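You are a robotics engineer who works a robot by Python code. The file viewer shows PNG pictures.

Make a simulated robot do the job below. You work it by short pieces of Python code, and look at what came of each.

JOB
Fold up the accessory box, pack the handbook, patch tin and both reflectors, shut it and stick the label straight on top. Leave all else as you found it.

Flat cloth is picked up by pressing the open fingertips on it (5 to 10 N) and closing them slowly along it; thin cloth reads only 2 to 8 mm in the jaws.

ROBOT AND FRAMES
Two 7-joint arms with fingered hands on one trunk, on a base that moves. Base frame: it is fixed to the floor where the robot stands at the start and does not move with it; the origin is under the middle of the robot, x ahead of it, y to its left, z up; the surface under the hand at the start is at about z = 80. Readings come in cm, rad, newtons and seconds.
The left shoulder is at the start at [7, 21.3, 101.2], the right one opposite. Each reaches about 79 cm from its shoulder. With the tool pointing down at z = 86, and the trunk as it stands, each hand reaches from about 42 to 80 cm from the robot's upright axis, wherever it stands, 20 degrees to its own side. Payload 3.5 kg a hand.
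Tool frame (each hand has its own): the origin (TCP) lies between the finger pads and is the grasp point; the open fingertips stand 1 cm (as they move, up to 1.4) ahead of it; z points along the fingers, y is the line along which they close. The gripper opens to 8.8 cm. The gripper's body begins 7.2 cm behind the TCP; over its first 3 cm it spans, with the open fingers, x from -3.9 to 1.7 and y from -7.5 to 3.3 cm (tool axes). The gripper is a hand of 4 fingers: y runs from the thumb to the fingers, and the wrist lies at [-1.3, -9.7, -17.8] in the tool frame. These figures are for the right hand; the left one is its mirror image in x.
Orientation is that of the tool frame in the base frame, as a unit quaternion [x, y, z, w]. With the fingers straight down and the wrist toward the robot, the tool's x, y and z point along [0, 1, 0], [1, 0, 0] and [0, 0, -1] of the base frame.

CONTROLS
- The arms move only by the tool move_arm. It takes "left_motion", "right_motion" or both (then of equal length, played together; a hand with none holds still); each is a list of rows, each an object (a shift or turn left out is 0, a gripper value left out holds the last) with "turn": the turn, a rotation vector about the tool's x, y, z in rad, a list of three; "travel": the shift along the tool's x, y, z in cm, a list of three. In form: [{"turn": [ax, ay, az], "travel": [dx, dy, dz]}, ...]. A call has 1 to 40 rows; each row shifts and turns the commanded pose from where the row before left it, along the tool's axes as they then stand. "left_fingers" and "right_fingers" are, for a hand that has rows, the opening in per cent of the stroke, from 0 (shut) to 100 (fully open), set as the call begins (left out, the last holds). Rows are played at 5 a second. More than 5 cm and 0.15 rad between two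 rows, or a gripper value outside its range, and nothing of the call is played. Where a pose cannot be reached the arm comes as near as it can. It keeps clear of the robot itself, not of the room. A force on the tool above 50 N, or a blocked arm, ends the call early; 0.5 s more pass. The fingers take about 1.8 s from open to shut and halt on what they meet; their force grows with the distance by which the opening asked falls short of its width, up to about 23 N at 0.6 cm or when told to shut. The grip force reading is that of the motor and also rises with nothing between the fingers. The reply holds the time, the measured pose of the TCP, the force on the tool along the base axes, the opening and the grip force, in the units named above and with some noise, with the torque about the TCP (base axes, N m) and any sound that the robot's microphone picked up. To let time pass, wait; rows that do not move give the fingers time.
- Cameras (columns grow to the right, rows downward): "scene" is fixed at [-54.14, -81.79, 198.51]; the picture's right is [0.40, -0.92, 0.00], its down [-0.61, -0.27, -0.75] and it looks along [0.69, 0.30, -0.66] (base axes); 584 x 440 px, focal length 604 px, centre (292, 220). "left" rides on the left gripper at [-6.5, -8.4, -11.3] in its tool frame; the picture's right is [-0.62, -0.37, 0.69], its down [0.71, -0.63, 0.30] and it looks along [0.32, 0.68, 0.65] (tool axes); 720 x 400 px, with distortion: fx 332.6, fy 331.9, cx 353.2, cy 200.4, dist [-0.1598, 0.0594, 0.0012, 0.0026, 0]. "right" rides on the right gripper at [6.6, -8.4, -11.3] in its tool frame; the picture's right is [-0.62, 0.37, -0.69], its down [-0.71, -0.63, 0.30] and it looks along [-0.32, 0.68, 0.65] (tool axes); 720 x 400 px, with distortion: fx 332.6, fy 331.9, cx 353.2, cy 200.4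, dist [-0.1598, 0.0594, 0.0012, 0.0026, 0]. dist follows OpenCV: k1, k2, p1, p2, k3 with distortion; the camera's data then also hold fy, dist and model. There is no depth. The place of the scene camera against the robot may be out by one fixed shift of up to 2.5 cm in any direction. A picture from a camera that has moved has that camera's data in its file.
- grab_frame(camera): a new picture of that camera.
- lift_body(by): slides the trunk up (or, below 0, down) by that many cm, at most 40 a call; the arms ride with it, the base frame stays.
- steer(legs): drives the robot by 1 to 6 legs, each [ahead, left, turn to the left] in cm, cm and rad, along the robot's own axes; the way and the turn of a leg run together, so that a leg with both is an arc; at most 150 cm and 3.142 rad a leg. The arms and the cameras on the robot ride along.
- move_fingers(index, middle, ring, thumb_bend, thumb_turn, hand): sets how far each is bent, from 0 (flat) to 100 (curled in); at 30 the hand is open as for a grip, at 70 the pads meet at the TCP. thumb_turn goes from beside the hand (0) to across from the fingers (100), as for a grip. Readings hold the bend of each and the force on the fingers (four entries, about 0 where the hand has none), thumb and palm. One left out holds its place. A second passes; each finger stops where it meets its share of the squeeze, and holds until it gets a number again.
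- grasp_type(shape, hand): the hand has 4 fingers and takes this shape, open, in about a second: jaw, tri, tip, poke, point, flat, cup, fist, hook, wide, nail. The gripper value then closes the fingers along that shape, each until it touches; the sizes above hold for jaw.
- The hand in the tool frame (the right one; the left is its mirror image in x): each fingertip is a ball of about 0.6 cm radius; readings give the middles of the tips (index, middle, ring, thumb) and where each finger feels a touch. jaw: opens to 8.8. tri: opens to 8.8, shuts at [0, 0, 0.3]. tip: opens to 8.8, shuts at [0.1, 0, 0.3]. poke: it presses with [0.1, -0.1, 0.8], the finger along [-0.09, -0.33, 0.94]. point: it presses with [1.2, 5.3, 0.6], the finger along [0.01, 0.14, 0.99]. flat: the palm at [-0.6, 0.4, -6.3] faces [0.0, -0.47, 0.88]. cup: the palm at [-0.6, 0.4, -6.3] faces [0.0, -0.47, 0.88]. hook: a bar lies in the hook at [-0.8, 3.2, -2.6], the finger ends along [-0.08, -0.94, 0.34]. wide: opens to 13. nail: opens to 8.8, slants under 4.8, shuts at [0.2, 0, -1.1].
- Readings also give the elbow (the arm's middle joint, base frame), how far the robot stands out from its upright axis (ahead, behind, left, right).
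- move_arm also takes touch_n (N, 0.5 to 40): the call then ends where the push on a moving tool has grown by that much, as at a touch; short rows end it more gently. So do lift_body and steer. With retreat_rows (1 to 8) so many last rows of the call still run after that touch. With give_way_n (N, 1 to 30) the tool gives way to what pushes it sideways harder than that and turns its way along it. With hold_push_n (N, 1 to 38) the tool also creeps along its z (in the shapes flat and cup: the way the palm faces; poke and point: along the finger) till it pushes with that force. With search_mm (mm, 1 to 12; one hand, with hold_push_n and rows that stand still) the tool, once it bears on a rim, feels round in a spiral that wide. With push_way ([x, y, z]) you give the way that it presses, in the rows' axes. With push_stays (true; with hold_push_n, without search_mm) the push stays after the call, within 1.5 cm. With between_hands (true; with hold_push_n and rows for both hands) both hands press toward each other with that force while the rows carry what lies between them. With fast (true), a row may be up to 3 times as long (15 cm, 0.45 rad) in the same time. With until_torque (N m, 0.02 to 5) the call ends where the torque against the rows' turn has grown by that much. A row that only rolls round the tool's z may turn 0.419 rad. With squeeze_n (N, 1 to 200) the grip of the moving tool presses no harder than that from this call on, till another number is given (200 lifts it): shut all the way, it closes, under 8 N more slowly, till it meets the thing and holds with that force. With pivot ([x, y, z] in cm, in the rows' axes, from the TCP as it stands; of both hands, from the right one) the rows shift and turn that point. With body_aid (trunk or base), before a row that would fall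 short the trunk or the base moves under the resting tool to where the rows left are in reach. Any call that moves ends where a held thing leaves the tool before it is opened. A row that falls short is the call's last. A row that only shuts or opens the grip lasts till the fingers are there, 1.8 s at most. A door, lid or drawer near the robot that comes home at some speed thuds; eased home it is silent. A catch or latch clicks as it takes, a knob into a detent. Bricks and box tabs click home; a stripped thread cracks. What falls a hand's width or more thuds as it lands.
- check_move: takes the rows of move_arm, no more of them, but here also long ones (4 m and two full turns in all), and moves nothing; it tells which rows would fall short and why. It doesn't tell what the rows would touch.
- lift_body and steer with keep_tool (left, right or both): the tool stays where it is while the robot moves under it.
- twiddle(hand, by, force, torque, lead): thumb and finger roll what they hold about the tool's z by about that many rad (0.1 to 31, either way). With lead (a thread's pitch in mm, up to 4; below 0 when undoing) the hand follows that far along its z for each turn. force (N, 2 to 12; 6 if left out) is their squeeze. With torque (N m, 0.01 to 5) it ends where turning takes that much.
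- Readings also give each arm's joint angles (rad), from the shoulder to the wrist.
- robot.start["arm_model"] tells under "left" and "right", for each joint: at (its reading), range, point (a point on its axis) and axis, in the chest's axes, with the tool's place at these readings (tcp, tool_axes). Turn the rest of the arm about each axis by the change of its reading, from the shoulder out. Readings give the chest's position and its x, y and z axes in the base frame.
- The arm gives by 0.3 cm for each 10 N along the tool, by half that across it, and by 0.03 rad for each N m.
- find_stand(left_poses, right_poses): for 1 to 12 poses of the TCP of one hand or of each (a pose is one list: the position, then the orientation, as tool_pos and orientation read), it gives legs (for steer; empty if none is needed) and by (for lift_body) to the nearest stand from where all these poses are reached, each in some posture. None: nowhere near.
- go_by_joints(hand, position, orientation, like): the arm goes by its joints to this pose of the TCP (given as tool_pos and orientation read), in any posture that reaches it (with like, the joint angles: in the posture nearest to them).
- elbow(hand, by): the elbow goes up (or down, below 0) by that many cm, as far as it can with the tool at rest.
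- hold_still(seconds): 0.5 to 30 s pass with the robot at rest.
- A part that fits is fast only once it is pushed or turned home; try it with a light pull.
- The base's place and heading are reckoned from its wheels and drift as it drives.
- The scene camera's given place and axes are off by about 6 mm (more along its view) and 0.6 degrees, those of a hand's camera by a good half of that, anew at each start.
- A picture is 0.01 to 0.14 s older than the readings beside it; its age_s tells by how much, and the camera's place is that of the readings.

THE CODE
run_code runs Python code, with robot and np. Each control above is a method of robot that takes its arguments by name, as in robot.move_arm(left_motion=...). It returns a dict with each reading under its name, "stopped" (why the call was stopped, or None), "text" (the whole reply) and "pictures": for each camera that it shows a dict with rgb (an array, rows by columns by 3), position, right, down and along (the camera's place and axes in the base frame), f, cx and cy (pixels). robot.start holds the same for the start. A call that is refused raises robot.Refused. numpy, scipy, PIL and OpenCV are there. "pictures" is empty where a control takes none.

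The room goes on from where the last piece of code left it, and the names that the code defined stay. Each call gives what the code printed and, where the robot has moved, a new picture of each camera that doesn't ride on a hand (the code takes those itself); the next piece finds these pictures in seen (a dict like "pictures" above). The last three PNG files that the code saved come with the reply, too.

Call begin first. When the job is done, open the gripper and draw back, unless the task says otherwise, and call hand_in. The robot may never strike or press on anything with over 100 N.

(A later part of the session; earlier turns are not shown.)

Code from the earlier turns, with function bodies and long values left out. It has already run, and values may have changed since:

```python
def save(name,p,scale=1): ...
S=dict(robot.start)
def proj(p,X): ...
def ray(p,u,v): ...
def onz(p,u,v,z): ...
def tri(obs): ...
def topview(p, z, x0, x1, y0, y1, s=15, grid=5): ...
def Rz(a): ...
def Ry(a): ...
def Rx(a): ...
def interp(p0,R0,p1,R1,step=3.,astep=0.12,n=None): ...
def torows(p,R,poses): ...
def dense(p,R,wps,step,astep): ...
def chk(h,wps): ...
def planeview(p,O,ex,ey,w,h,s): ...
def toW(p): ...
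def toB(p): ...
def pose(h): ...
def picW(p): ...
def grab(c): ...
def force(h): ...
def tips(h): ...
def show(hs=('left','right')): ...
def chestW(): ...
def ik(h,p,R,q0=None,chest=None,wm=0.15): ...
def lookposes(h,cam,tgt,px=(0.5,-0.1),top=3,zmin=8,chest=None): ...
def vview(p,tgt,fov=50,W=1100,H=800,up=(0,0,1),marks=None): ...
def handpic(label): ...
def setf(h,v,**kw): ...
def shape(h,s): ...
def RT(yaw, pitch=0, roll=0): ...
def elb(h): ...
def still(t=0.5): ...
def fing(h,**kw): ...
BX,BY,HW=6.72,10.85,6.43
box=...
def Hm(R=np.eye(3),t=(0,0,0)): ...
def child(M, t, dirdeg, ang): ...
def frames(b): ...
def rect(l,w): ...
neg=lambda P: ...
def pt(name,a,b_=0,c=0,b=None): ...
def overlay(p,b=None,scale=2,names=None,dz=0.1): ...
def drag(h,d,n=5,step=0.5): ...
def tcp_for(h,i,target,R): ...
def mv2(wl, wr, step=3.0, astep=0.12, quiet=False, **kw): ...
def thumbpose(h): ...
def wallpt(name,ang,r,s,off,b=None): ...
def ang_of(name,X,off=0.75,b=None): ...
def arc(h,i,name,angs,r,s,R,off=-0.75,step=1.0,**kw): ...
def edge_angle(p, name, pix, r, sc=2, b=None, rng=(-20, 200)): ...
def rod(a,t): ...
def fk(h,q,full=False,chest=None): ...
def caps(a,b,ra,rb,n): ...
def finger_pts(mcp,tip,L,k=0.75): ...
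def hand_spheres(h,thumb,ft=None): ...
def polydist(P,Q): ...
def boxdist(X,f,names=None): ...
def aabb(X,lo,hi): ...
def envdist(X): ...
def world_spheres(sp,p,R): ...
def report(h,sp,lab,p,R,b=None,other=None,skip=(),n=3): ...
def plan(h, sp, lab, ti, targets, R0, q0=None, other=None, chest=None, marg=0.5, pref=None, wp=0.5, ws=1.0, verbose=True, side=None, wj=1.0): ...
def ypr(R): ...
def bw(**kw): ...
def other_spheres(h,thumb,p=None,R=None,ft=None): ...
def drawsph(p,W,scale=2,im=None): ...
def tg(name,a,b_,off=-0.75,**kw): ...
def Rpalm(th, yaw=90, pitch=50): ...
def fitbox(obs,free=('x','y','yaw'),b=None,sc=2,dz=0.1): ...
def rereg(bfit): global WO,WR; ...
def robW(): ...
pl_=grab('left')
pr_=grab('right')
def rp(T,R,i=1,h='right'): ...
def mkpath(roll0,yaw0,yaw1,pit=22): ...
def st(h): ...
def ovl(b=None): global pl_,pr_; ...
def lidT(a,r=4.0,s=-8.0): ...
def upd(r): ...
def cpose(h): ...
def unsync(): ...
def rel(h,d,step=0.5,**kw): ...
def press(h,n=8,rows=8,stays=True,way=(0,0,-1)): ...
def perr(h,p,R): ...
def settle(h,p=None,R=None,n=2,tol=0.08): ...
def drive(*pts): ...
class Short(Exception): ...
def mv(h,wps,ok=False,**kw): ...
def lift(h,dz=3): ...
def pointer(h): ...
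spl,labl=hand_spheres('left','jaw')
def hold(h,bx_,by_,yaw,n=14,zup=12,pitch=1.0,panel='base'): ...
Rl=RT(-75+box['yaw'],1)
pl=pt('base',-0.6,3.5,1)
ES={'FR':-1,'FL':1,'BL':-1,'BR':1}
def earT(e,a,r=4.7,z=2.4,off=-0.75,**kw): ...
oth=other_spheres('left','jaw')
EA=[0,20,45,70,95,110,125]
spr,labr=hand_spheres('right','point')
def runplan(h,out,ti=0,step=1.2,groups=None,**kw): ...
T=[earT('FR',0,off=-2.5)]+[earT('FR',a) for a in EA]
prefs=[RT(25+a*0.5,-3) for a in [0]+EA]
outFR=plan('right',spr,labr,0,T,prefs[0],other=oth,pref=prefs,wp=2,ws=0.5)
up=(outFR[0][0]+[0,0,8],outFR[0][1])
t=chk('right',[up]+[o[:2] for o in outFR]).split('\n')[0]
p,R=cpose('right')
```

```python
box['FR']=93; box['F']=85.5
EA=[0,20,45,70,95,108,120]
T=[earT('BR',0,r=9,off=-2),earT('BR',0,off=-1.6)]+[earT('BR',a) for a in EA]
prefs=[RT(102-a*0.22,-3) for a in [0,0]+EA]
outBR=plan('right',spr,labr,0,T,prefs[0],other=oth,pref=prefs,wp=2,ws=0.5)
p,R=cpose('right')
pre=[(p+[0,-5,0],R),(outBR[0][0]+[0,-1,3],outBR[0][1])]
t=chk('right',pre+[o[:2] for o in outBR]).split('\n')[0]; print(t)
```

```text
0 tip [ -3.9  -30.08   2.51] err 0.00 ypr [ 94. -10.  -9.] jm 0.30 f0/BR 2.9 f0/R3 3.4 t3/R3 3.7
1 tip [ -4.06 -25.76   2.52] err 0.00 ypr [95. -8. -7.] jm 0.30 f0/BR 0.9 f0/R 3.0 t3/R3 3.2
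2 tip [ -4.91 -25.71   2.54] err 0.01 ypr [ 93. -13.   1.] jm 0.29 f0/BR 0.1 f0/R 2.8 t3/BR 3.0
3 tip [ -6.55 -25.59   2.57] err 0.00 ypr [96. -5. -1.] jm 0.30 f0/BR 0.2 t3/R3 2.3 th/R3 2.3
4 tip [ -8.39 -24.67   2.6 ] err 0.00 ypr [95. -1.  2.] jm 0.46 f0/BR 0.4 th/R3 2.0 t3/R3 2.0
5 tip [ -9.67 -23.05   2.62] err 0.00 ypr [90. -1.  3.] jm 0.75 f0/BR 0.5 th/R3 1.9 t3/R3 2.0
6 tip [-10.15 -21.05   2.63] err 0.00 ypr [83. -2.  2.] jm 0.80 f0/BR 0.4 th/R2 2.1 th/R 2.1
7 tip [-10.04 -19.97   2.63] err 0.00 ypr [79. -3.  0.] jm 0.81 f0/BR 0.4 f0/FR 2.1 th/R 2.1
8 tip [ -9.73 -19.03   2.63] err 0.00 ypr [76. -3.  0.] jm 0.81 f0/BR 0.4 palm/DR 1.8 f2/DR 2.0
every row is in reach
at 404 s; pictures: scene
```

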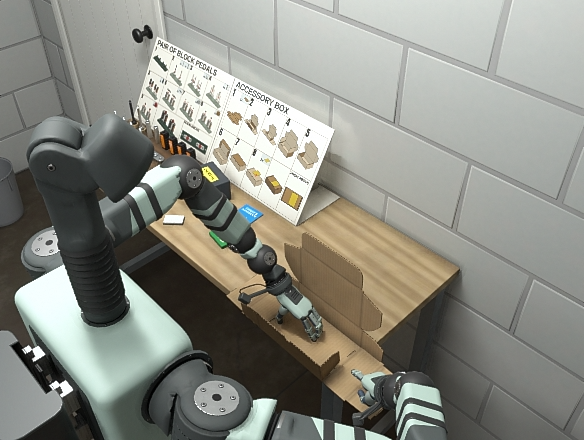

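```python
mv('right',pre+[outBR[0][:2]],step=2); settle('right')
runplan('right',outBR,groups=[[1],[2,3],[4,5],[6,7,8]])
still(1); ovl(bw(BR=118)); save('a.png',overlay(pl_,bw(BR=118)))
runplan('right',outBR,groups=[[7],[6],[5]])
p,R=cpose('right'); mv('right',[(p+[-1,-3,2],R)])
ovl(bw(BR=88))
```

```text
right p [ -2.01 -38.71   1.9 ] F [-0.1   0.28  0.3 ] w 4.01 ff [0.0, 0.0, 0.1, 0.0, 0.0, 0.0] j [ 1.31  0.24  0.7   0.25  0.32 -1.12 -2.42]
[1] [ -4.33 -25.6    2.45]    F [0.47 0.48 1.2 ] ff [0.0, 0.0, 0.0, 0.1, 0.0, 0.0] other [-1.73  0.98 13.7 ] [0.0, 7.0, 0.1, 0.0, 6.5, 0.1]
[2, 3] [ -6.4  -25.55   2.67]    F [ 2.63 -0.24  0.4 ] ff [1.3, 0.0, 0.1, 0.1, 0.0, 0.1] other [-0.9   2.23 13.6 ] [0.1, 10.1, 0.0, 0.0, 4.5, 0.0]
[4, 5] [-10.45 -23.71   1.91]    F [-0.48 -1.65  1.2 ] ff [0.4, 0.0, 0.1, 0.0, 0.1, 0.0] other [-0.61  2.01 14.3 ] [0.0, 9.6, 0.0, 0.1, 4.9, 0.1]
[6, 7, 8] [ -9.48 -19.77   2.04]    F [-0.28 -0.42  0.3 ] ff [0.9, 0.0, 0.0, 0.1, 0.0, 0.1] other [-0.42  0.59 14.6 ] [0.0, 8.6, 0.0, 0.0, 5.9, 0.1]
[7] [-10.39 -19.64   2.92]    F [-0.92  0.2   0.  ] ff [0.3, 0.0, 0.0, 0.0, 0.0, 0.0] other [-0.65  0.94 13.9 ] [0.0, 8.1, 0.0, 0.0, 5.9, 0.1]
[6] [-10.23 -20.53   2.93]    F [ 0.24 -0.98 -0.5 ] ff [0.2, 0.0, 0.1, 0.1, 0.1, 0.0] other [-0.15  1.33 14.3 ] [0.0, 9.7, 0.0, 0.0, 4.6, 0.1]
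[5] [ -9.82 -23.07   2.72]    F [ 0.07 -0.19  0.2 ] ff [0.0, 0.1, 0.1, 0.0, 0.1, 0.1] other [-1.62  0.38 14.8 ] [0.1, 6.7, 0.0, 0.0, 8.2, 0.1]
  right p [ -9.86 -34.21   2.74] F [-0.18 -0.7  -0.1 ] w 4.0 ff [0.0, 0.0, 0.0, 0.0, 0.0, 0.0] j [ 1.46  0.5   0.96  0.89  0.62 -0.88 -2.45]
at 425 s; pictures: scene, a.png, b.png, c.png
```

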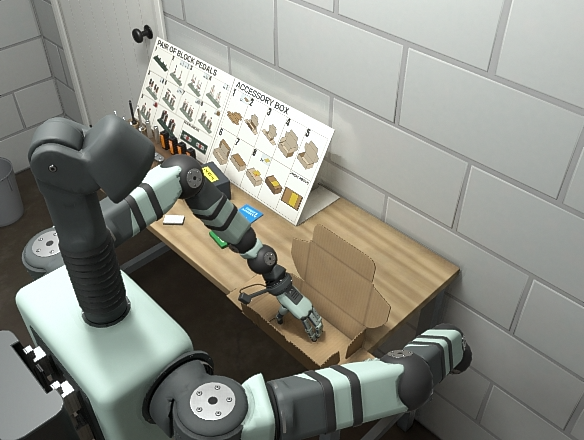

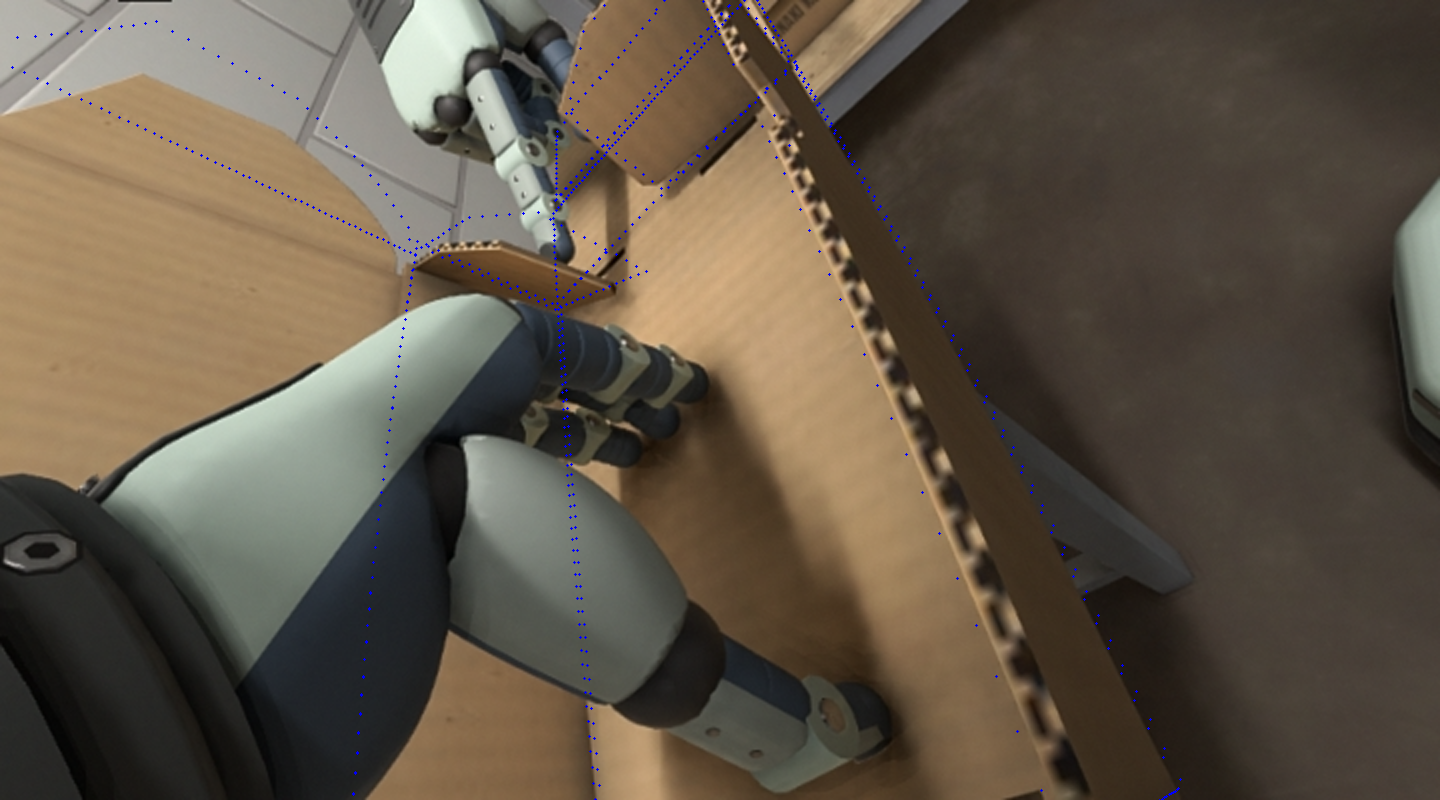

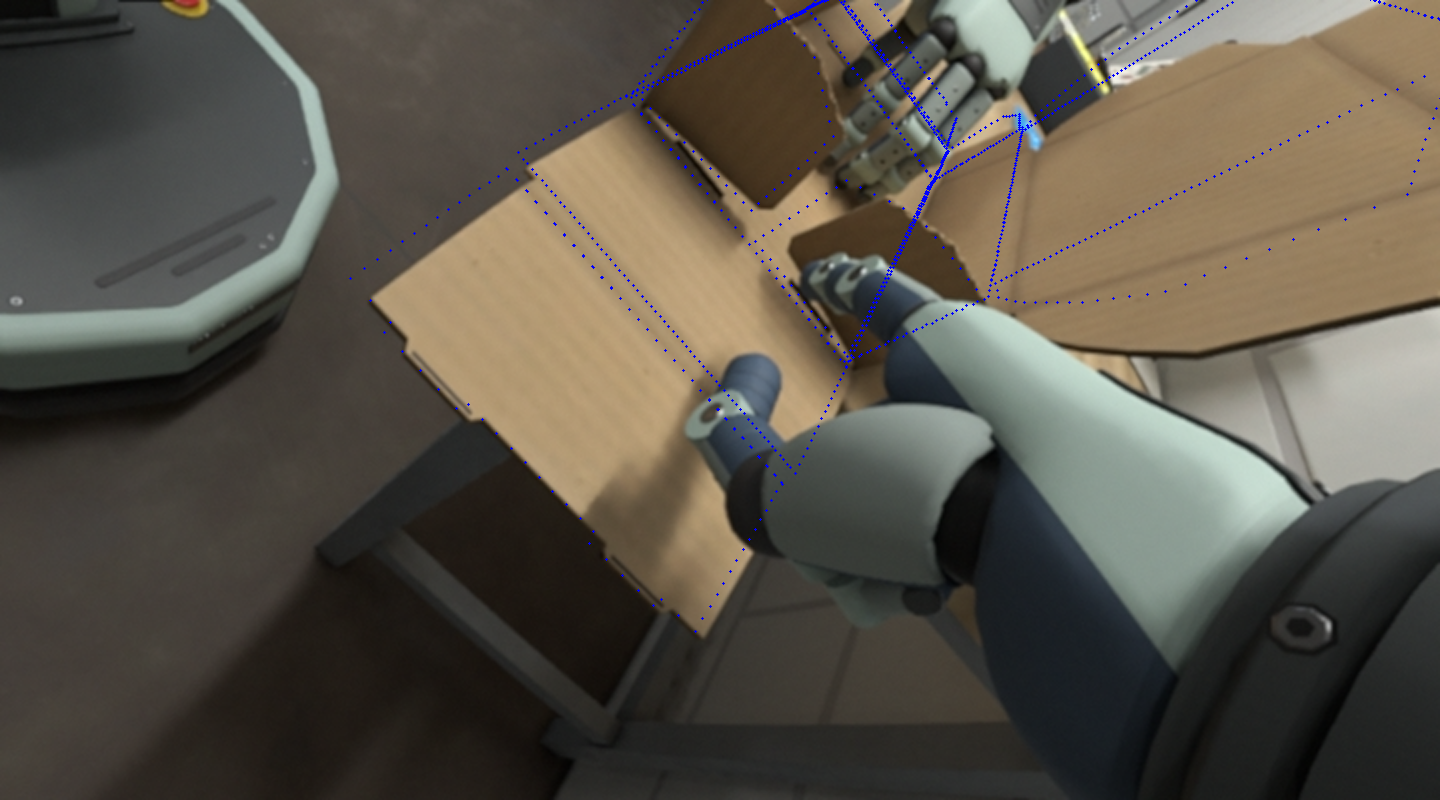

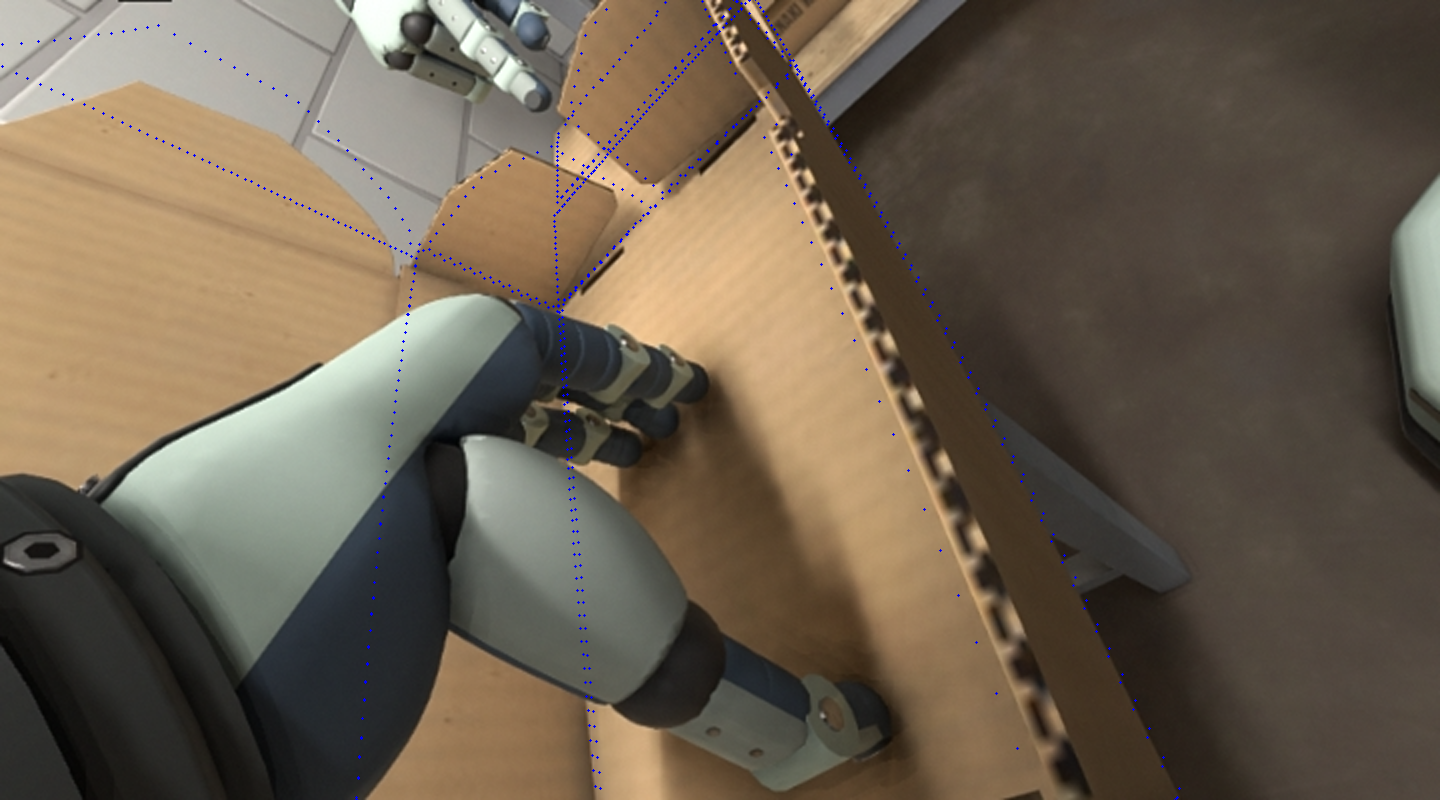

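```python
bf=fitbox([(pl_,'DR',5.55,10.2,140,83),(pl_,'DR',5.55,5.6,277,135),(pl_,'BR',6.25,4.6,513,150),(pl_,'FR',6.25,-4.6,559,110),(pl_,'F',HW,-1.1,785,140),(pr_,'DR',5.55,5.6,1200,353),(pr_,'BR',6.25,4.6,886,201)],free=('B','lid','BR','FR','F'),b=bw(B=78,BR=85),dz=0)
for k in('B','lid','BR','FR','F'): box[k]=bf[k]
lift('left',10)
mv('left',[([-20,8,14],RT(-30))])
pointer('left'); fing('left',index=0)
p,R=cpose('right'); mv('right',[(p+[-2,-3,10],R)])
shape('right','jaw'); still(0.8); spr,labr=hand_spheres('right','jaw')
Rr=RT(75+box['yaw'],1); pr=pt('base',-0.6,-2.0,1)
for z in(0,5,11): print(report('right',spr,labr,pr+[0,0,z],Rr,skip=('t0','t1','t2','t3','f0','f1','f2'),n=5))
print(chk('right',[(pr+[0,0,11],Rr),(pr,Rr)]))
print(S['left_fingertips'])
```

```text
{'B': np.float64(78.37), 'lid': np.float64(5.11), 'BR': np.float64(83.88), 'FR': np.float64(91.16), 'F': np.float64(84.4)} res [[4.3, 1.3], [3.8, 3.1], [-1.9, -3.6], [3.6, -0.3], [-4.6, -6.2], [-4.9, -0.8], [-1.0, -3.7]]
  left p [-19.99   7.91  13.63] F [-0.16  0.16 -0.4 ] w 8.78 ff [0.0, 0.0, 0.1, 0.0, 0.0, 0.1] j [ 2.35  0.57  0.06  2.34 -0.07  0.47 -0.97]
[[-0.77, 6.61, -0.6], [0.79, -0.59, -4.83], [2.25, -0.83, -5.1], [-1.5, 2.45, -2.33]]
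  right p [-11.8  -37.26  12.87] F [-0.16 -0.16  0.  ] w 4.0 ff [0.0, 0.0, 0.0, 0.0, 0.0, 0.0] j [ 1.76  0.7   0.92  1.21  0.75 -0.87 -2.42]
th/base 0.7 th/env 1.0 th/FR 3.0 th/R 3.7 wrist/FR 4.2
th/FR 3.1 th/F 4.7 th/BR 5.0 palm/lid 5.1 th/base 5.7
palm/lid 5.7 palm/T 5.8 th/FR 6.7 wrist/T 7.1 th/F 7.4
every row is in reach
right fingertips at the last pose, as now bent (base frame): [[32.0, -46.3, 81.1], [33.0, -47.2, 80.9], [34.2, -48.0, 81.3], [26.3, -54.5, 81.0]]
[[-0.99, 8.16, -2.08], [0.79, -0.59, -4.83], [2.25, -0.83, -5.1], [-1.5, 2.45, -2.33]]
at 439 s; pictures: scene
```

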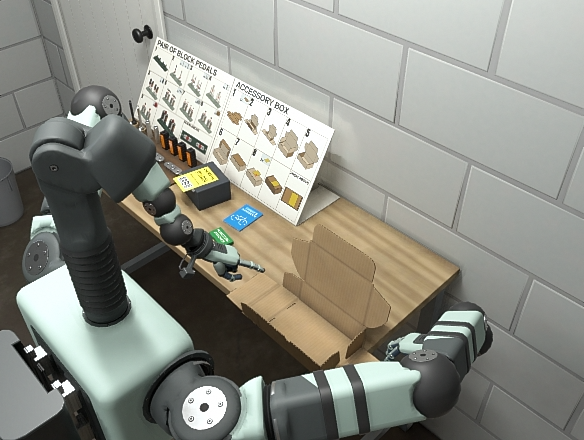

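```python
hold('right',-0.6,-2.0,75)
oth=other_spheres('right','jaw'); spl,labl=hand_spheres('left','point')
EA=[0,20,45,70,95,108,121]
T=[earT('FL',0,off=-2.5)]+[earT('FL',a) for a in EA]
prefs=[RT(-25-a*0.5,-3) for a in [0]+EA]
outFL=plan('left',spl,labl,0,T,prefs[0],other=oth,pref=prefs,wp=2,ws=0.5)
up=(outFL[0][0]+[0,0,8],outFL[0][1])
t=chk('left',[up]+[o[:2] for o in outFL]).split('\n')[0]; print(t)
ovl()
```

```text
right p [-12.11 -11.94   1.12] F [-2.59 -3.78 14.4 ] w 8.6 ff [0.0, 11.5, 0.0, 0.1, 3.2, 0.0] j [ 1.34  0.35  1.19  1.33  0.42 -0.1  -1.88]
0 tip [-20.1    5.7    2.29] err 0.00 ypr [-25.  -3.  -0.] jm 0.30 f0/FL 2.1 f0/L 3.6 f0/L2 4.1
1 tip [-18.36   5.6    2.47] err 0.00 ypr [-25.  -2.  -0.] jm 0.33 f0/FL 0.4 f0/L 2.8 f0/L2 3.3
2 tip [-16.72   5.48   2.63] err 0.00 ypr [-34.  -3.   0.] jm 0.43 f0/FL 0.4 f0/L 2.7 f0/L2 3.1
3 tip [-14.89   4.56   2.81] err 0.00 ypr [-46.  -3.   0.] jm 0.58 f0/FL 0.4 f0/L 2.9 t3/L 3.1
4 tip [-13.62   2.94   2.94] err 0.00 ypr [-59.  -3.   0.] jm 0.74 f0/FL 0.5 th/L2 2.5 th/L3 2.5
5 tip [-13.15   0.94   3.  ] err 0.00 ypr [-71.  -3.   0.] jm 0.82 f0/FL 0.5 th/L 2.6 th/L2 2.6
6 tip [-13.25  -0.14   3.  ] err 0.00 ypr [-78.  -3.   0.] jm 0.78 f0/FL 0.5 th/L 2.6 t3/L 2.7
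7 tip [-13.6   -1.16   2.97] err 0.00 ypr [-85.  -3.   0.] jm 0.74 f0/FL 0.5 th/L 2.5 t3/L 2.6
every row is in reach
at 446 s; pictures: scene, b.png, c.png
```

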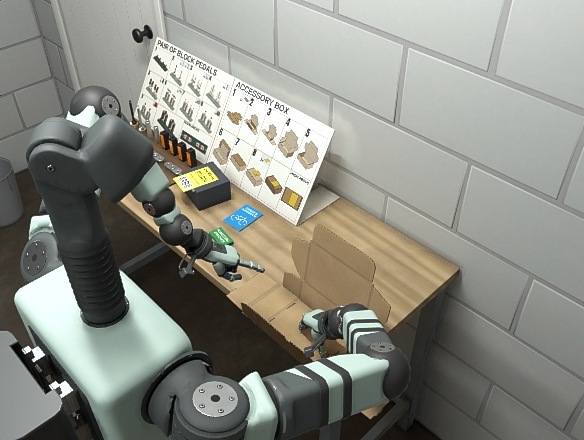

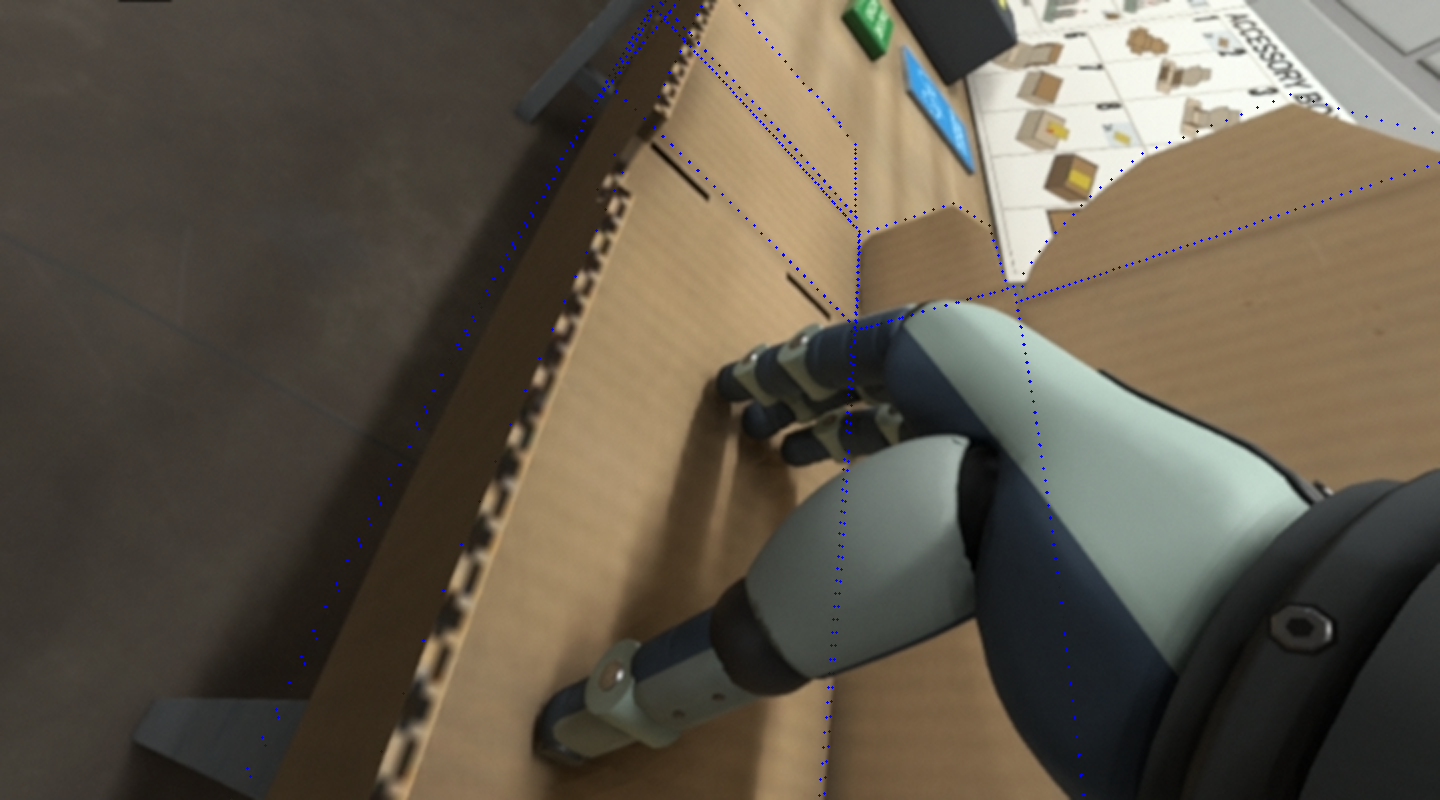

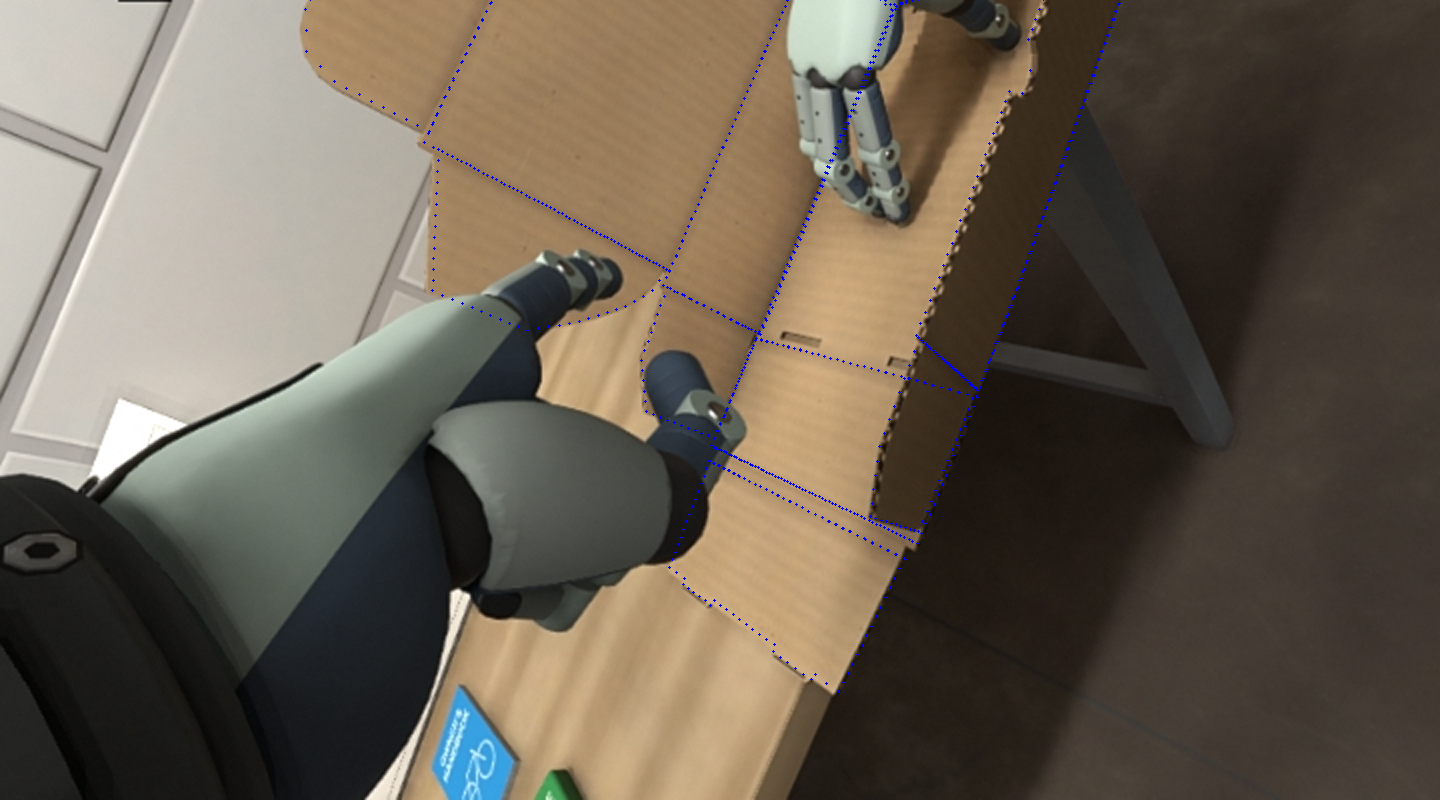

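```python
def setz(out,h,z,ti=0):
    o=[]
    for (p,R,q),zz in zip(out,z):
        t=p+R@np.array(S[h+'_fingertips'][ti]); o.append((p+[0,0,zz-t[2]],R,q))
    return o
outFL=setz(outFL,'left',[3,3,2.9,2.8,2.7,2.6,2.6,2.6])
mv('left',[up,outFL[0][:2]],step=2.5); settle('left')
runplan('left',outFL,groups=[[1],[2,3],[4,5],[6,7]])
still(1); pr_=grab('right'); save('a.png',overlay(pr_,bw(FL=119)))
runplan('left',outFL,groups=[[6],[5],[4]])
p,R=cpose('left'); mv('left',[(p+[0,4,3],R)])
ovl(bw(FL=89))
```

```text
left p [-27.28  10.05   1.05] F [ 0.6  -0.21 -0.6 ] w 4.11 ff [0.0, 0.0, 0.0, 0.1, 0.1, 0.0] j [ 1.76  0.75  0.11  2.25 -0.4   0.75 -1.39]
[1] [-18.2    5.85   2.89]    F [-0.48  0.15  0.1 ] ff [0.0, 0.0, 0.0, 0.1, 0.1, 0.0] other [ 0.98  0.24 14.6 ] [0.0, 8.6, 0.1, 0.0, 6.1, 0.0]
[2, 3] [-14.74   4.7    3.06]    F [ 0.17  2.5  -0.1 ] ff [1.0, 0.0, 0.0, 0.1, 0.0, 0.1] other [ 0.24  0.51 15.2 ] [0.0, 8.5, 0.0, 0.0, 6.0, 0.1]
[4, 5] [-13.03   1.36   2.14]    F [-0.39  0.5   0.  ] ff [1.0, 0.1, 0.1, 0.1, 0.1, 0.0] other [ 0.41  0.04 15.1 ] [0.1, 8.4, 0.1, 0.0, 6.2, 0.0]
[6, 7] [-13.04  -0.54   2.27]    F [-0.09  1.45 -0.5 ] ff [0.9, 0.0, 0.0, 0.0, 0.1, 0.0] other [ 0.74  0.9  13.9 ] [0.0, 8.1, 0.1, 0.0, 6.3, 0.1]
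[6] [-12.57   0.69   2.14]    F [ 1.27 -0.29 -0.1 ] ff [0.3, 0.0, 0.0, 0.0, 0.0, 0.0] other [ 0.53  0.61 15.1 ] [0.0, 8.9, 0.0, 0.0, 6.0, 0.0]
[5] [-12.8    1.06   2.57]    F [-0.41 -0.04  0.7 ] ff [0.1, 0.0, 0.1, 0.1, 0.0, 0.0] other [-0.33  0.94 14.9 ] [0.1, 8.1, 0.1, 0.1, 6.8, 0.0]
[4] [-13.39   2.98   2.78]    F [ 0.47  0.17 -0.7 ] ff [0.0, 0.0, 0.0, 0.1, 0.0, 0.0] other [ 0.09 -1.45 15.9 ] [0.0, 9.2, 0.0, 0.0, 6.3, 0.1]
  left p [-17.16  14.53   3.96] F [ 0.09  0.03 -0.7 ] w 4.24 ff [0.0, 0.1, 0.0, 0.0, 0.0, 0.0] j [ 2.    0.66 -0.    1.82 -0.34 -0.09 -1.55]
at 463 s; pictures: scene, a.png, b.png, c.png
```

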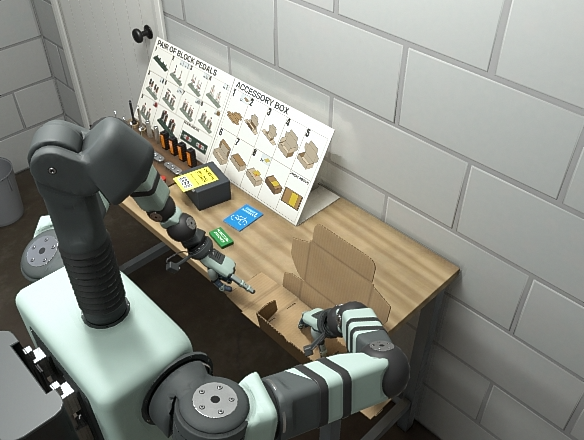

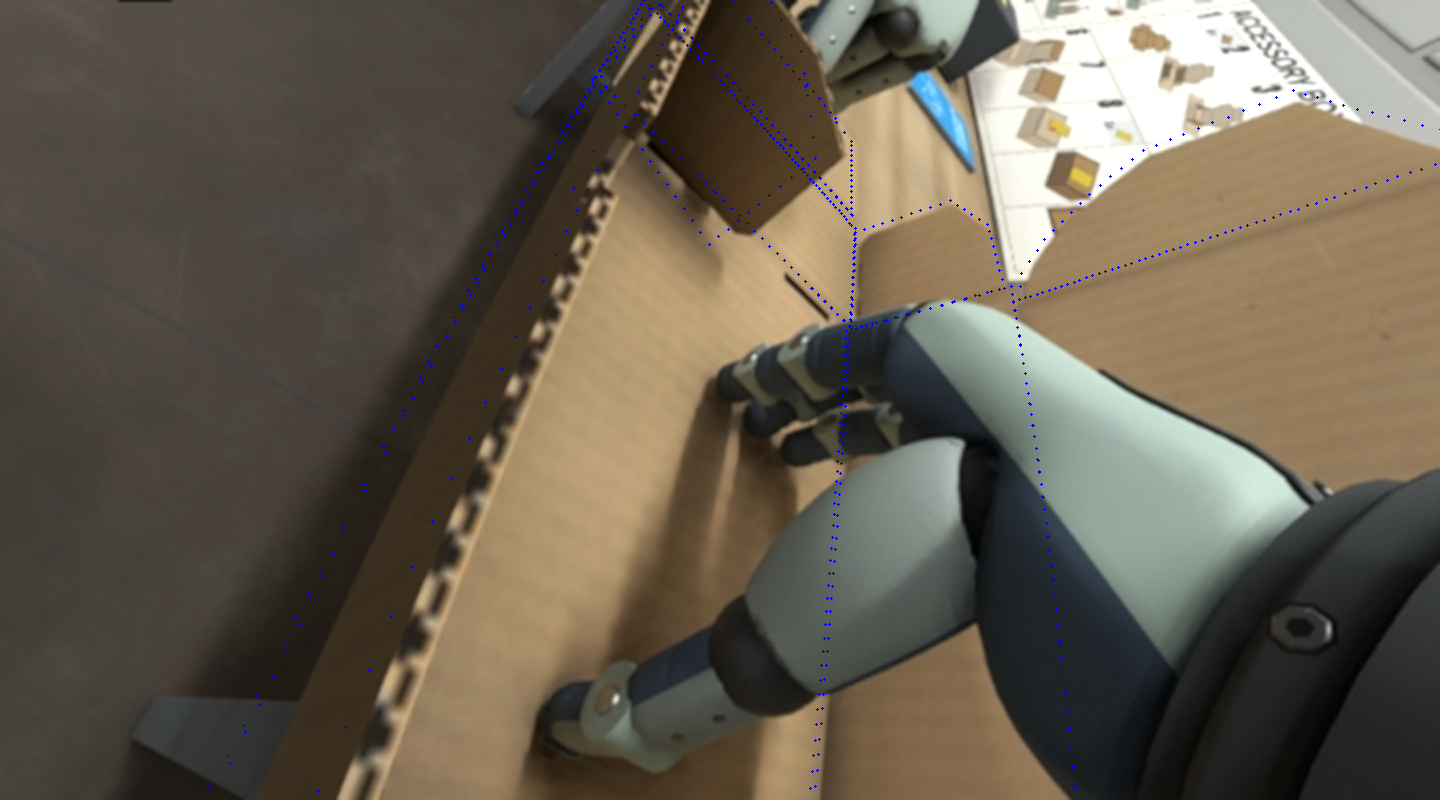

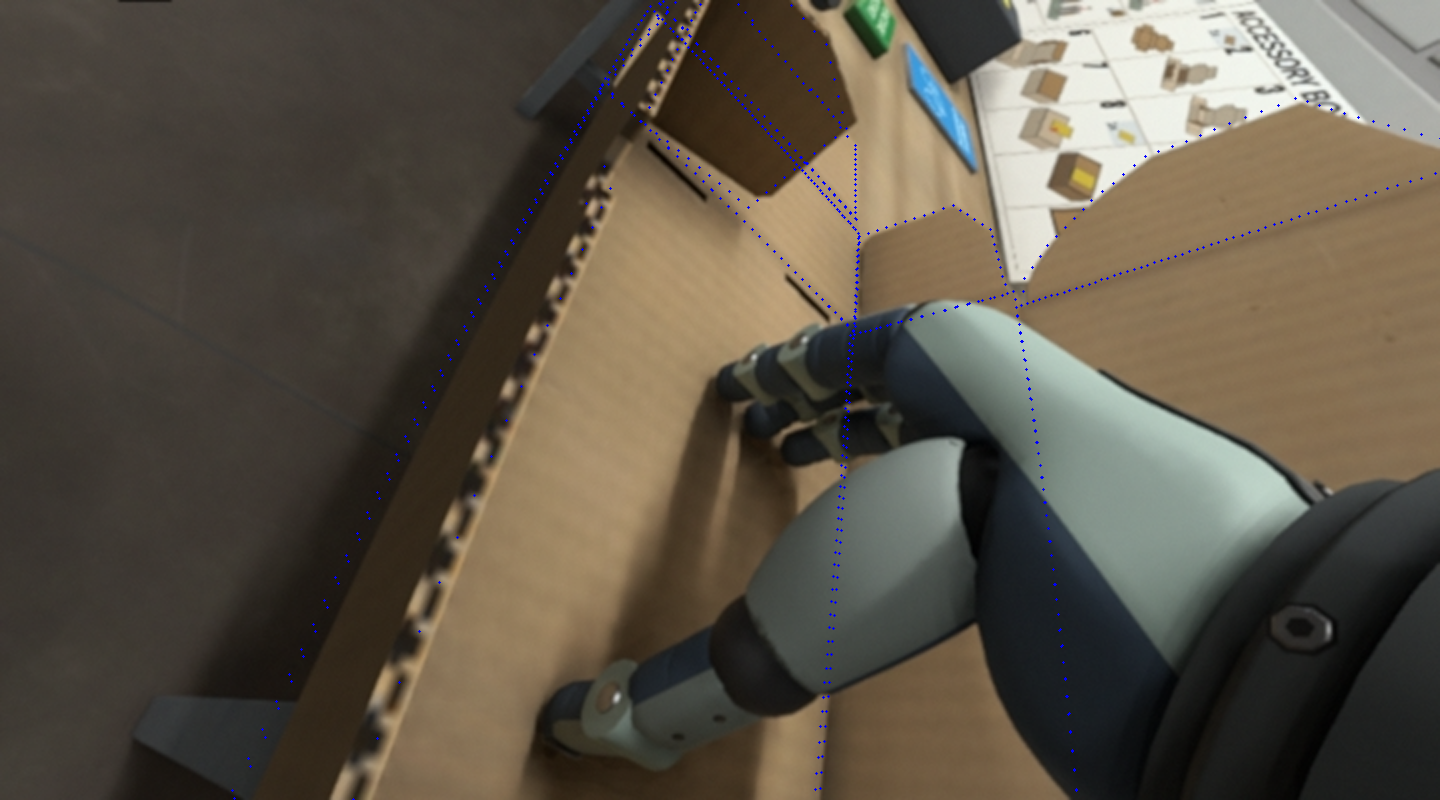

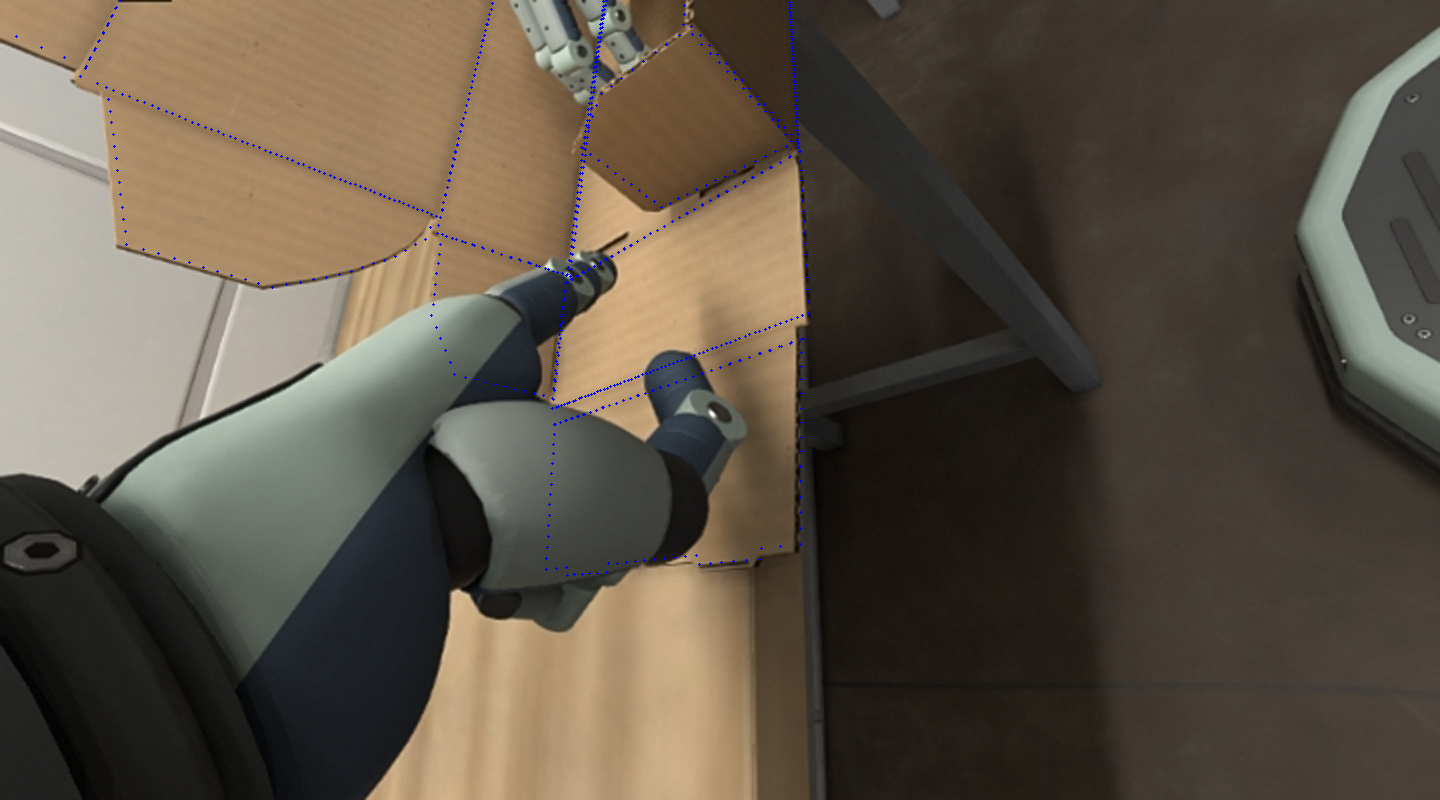

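```python
box['FL']=87; box['F']=85
oth=other_spheres('right','jaw')
EA=[0,20,45,70,95,110,124]
T=[earT('BL',0,r=9,off=-2,z=2.9),earT('BL',0,off=-1.6,z=2.9)]+[earT('BL',a,z=z,B=82) for a,z in zip(EA,[2.9,2.6,2.3,2.1,2.0,2.0,2.1])]
prefs=[RT(-102+a*0.22,-3) for a in [0,0]+EA]
outBL=plan('left',spl,labl,0,T,prefs[0],other=oth,pref=prefs,wp=2,ws=0.5)
p,R=cpose('left')
pre=[(p+[0,4,0],R),(outBL[0][0]+[0,1,3],outBL[0][1])]
t=chk('left',pre+[o[:2] for o in outBL]).split('\n')[0]; print(t); assert t.startswith('every')
mv('left',pre+[outBL[0][:2]],step=2); settle('left')
runplan('left',outBL,groups=[[1],[2,3],[4,5],[6,7,8]])
still(1); pr_=grab('right'); save('a.png',overlay(pr_,bw(BL=120)))
runplan('left',outBL,groups=[[7],[6],[5]])
p,R=cpose('left'); mv('left',[(p+[-1,4,3],R)])
ovl(bw(BL=88))
```

```text
0 tip [-1.18  8.93  2.59] err 0.00 ypr [-94.  -9.   9.] jm 0.30 f0/BL 2.9 f0/env 3.0 t3/env 3.1
1 tip [-1.82  4.66  2.67] err 0.00 ypr [-96.  -8.   7.] jm 0.30 f0/BL 0.5 th/env 3.0 t3/env 3.0
2 tip [-2.82  4.72  2.92] err 0.03 ypr [-89. -24. -10.] jm 0.28 f0/BL 0.1 t3/BL 2.9 f0/L 3.3
3 tip [-4.5   4.79  2.85] err 0.00 ypr [-96.  -5.  -0.] jm 0.30 f0/BL 0.2 th/L3 2.7 t3/L3 2.7
4 tip [-6.45  4.08  2.82] err 0.00 ypr [-95.  -1.  -3.] jm 0.48 f0/BL 0.4 th/L3 2.1 t3/L3 2.3
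5 tip [-7.92  2.62  2.81] err 0.00 ypr [-91.   0.  -4.] jm 0.77 f0/BL 0.5 th/L3 2.0 t3/L3 2.2
6 tip [-8.63  0.68  2.79] err 0.00 ypr [-83.  -2.  -2.] jm 0.85 f0/BL 0.5 th/L2 2.2 th/L 2.2
7 tip [-8.62 -0.56  2.78] err 0.00 ypr [-79.  -3.  -1.] jm 0.84 f0/BL 0.5 th/L 2.3 f0/FL 2.3
8 tip [-8.32 -1.69  2.83] err 0.00 ypr [-75.  -3.  -0.] jm 0.83 f0/BL 0.5 th/L 2.4 f0/FL 2.4
every row is in reach
  left p [ 0.69 17.42  1.98] F [0.43 0.89 0.  ] w 4.24 ff [0.0, 0.1, 0.0, 0.0, 0.1, 0.0] j [ 1.31  0.38  0.48  0.29 -0.29 -1.12 -1.85]
[1] [-2.04  4.34  2.74]    F [-0.03 -0.22  0.7 ] ff [0.1, 0.1, 0.1, 0.1, 0.0, 0.1] other [-0.75 -0.27 13.5 ] [0.0, 8.2, 0.0, 0.0, 5.6, 0.0]
[2, 3] [-4.77  4.16  3.36]    F [ 2.01  0.92 -0.7 ] ff [1.6, 0.0, 0.0, 0.0, 0.0, 0.0] other [-0.49 -0.71 13.8 ] [0.1, 8.6, 0.0, 0.0, 5.0, 0.0]
[4, 5] [-8.01  2.91  2.37]    F [0.25 1.68 0.3 ] ff [0.5, 0.1, 0.0, 0.0, 0.0, 0.1] other [-1.5   0.64 15.  ] [0.0, 8.4, 0.1, 0.1, 6.7, 0.0]
[6, 7, 8] [-8.09 -0.85  1.95]    F [-0.31  1.16 -0.1 ] ff [1.0, 0.0, 0.0, 0.1, 0.0, 0.2] other [-0.1 -1.2 14. ] [0.0, 9.1, 0.1, 0.0, 4.9, 0.0]
[7] [-8.93 -0.42  2.38]    F [0.59 0.42 0.2 ] ff [0.5, 0.0, 0.0, 0.0, 0.1, 0.0] other [-0.4  -0.36 13.2 ] [0.0, 7.4, 0.1, 0.1, 6.0, 0.1]
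[6] [-8.64  0.81  2.4 ]    F [-0.24 -0.51  0.2 ] ff [0.1, 0.1, 0.0, 0.0, 0.0, 0.0] other [-0.4  -0.67 13.8 ] [0.0, 7.7, 0.0, 0.1, 6.3, 0.0]
[5] [-7.92  2.51  2.47]    F [ 0.77 -0.68 -0.3 ] ff [0.0, 0.0, 0.1, 0.1, 0.1, 0.0] other [-0.42 -1.21 13.5 ] [0.0, 9.5, 0.0, 0.1, 4.4, 0.1]
  left p [-7.99 14.83  3.47] F [ 0.2  -0.57 -0.5 ] w 4.07 ff [0.0, 0.0, 0.0, 0.0, 0.0, 0.0] j [ 1.62  0.53  0.26  0.96 -0.47 -0.94 -1.64]
at 485 s; pictures: scene, a.png, b.png, c.png
```

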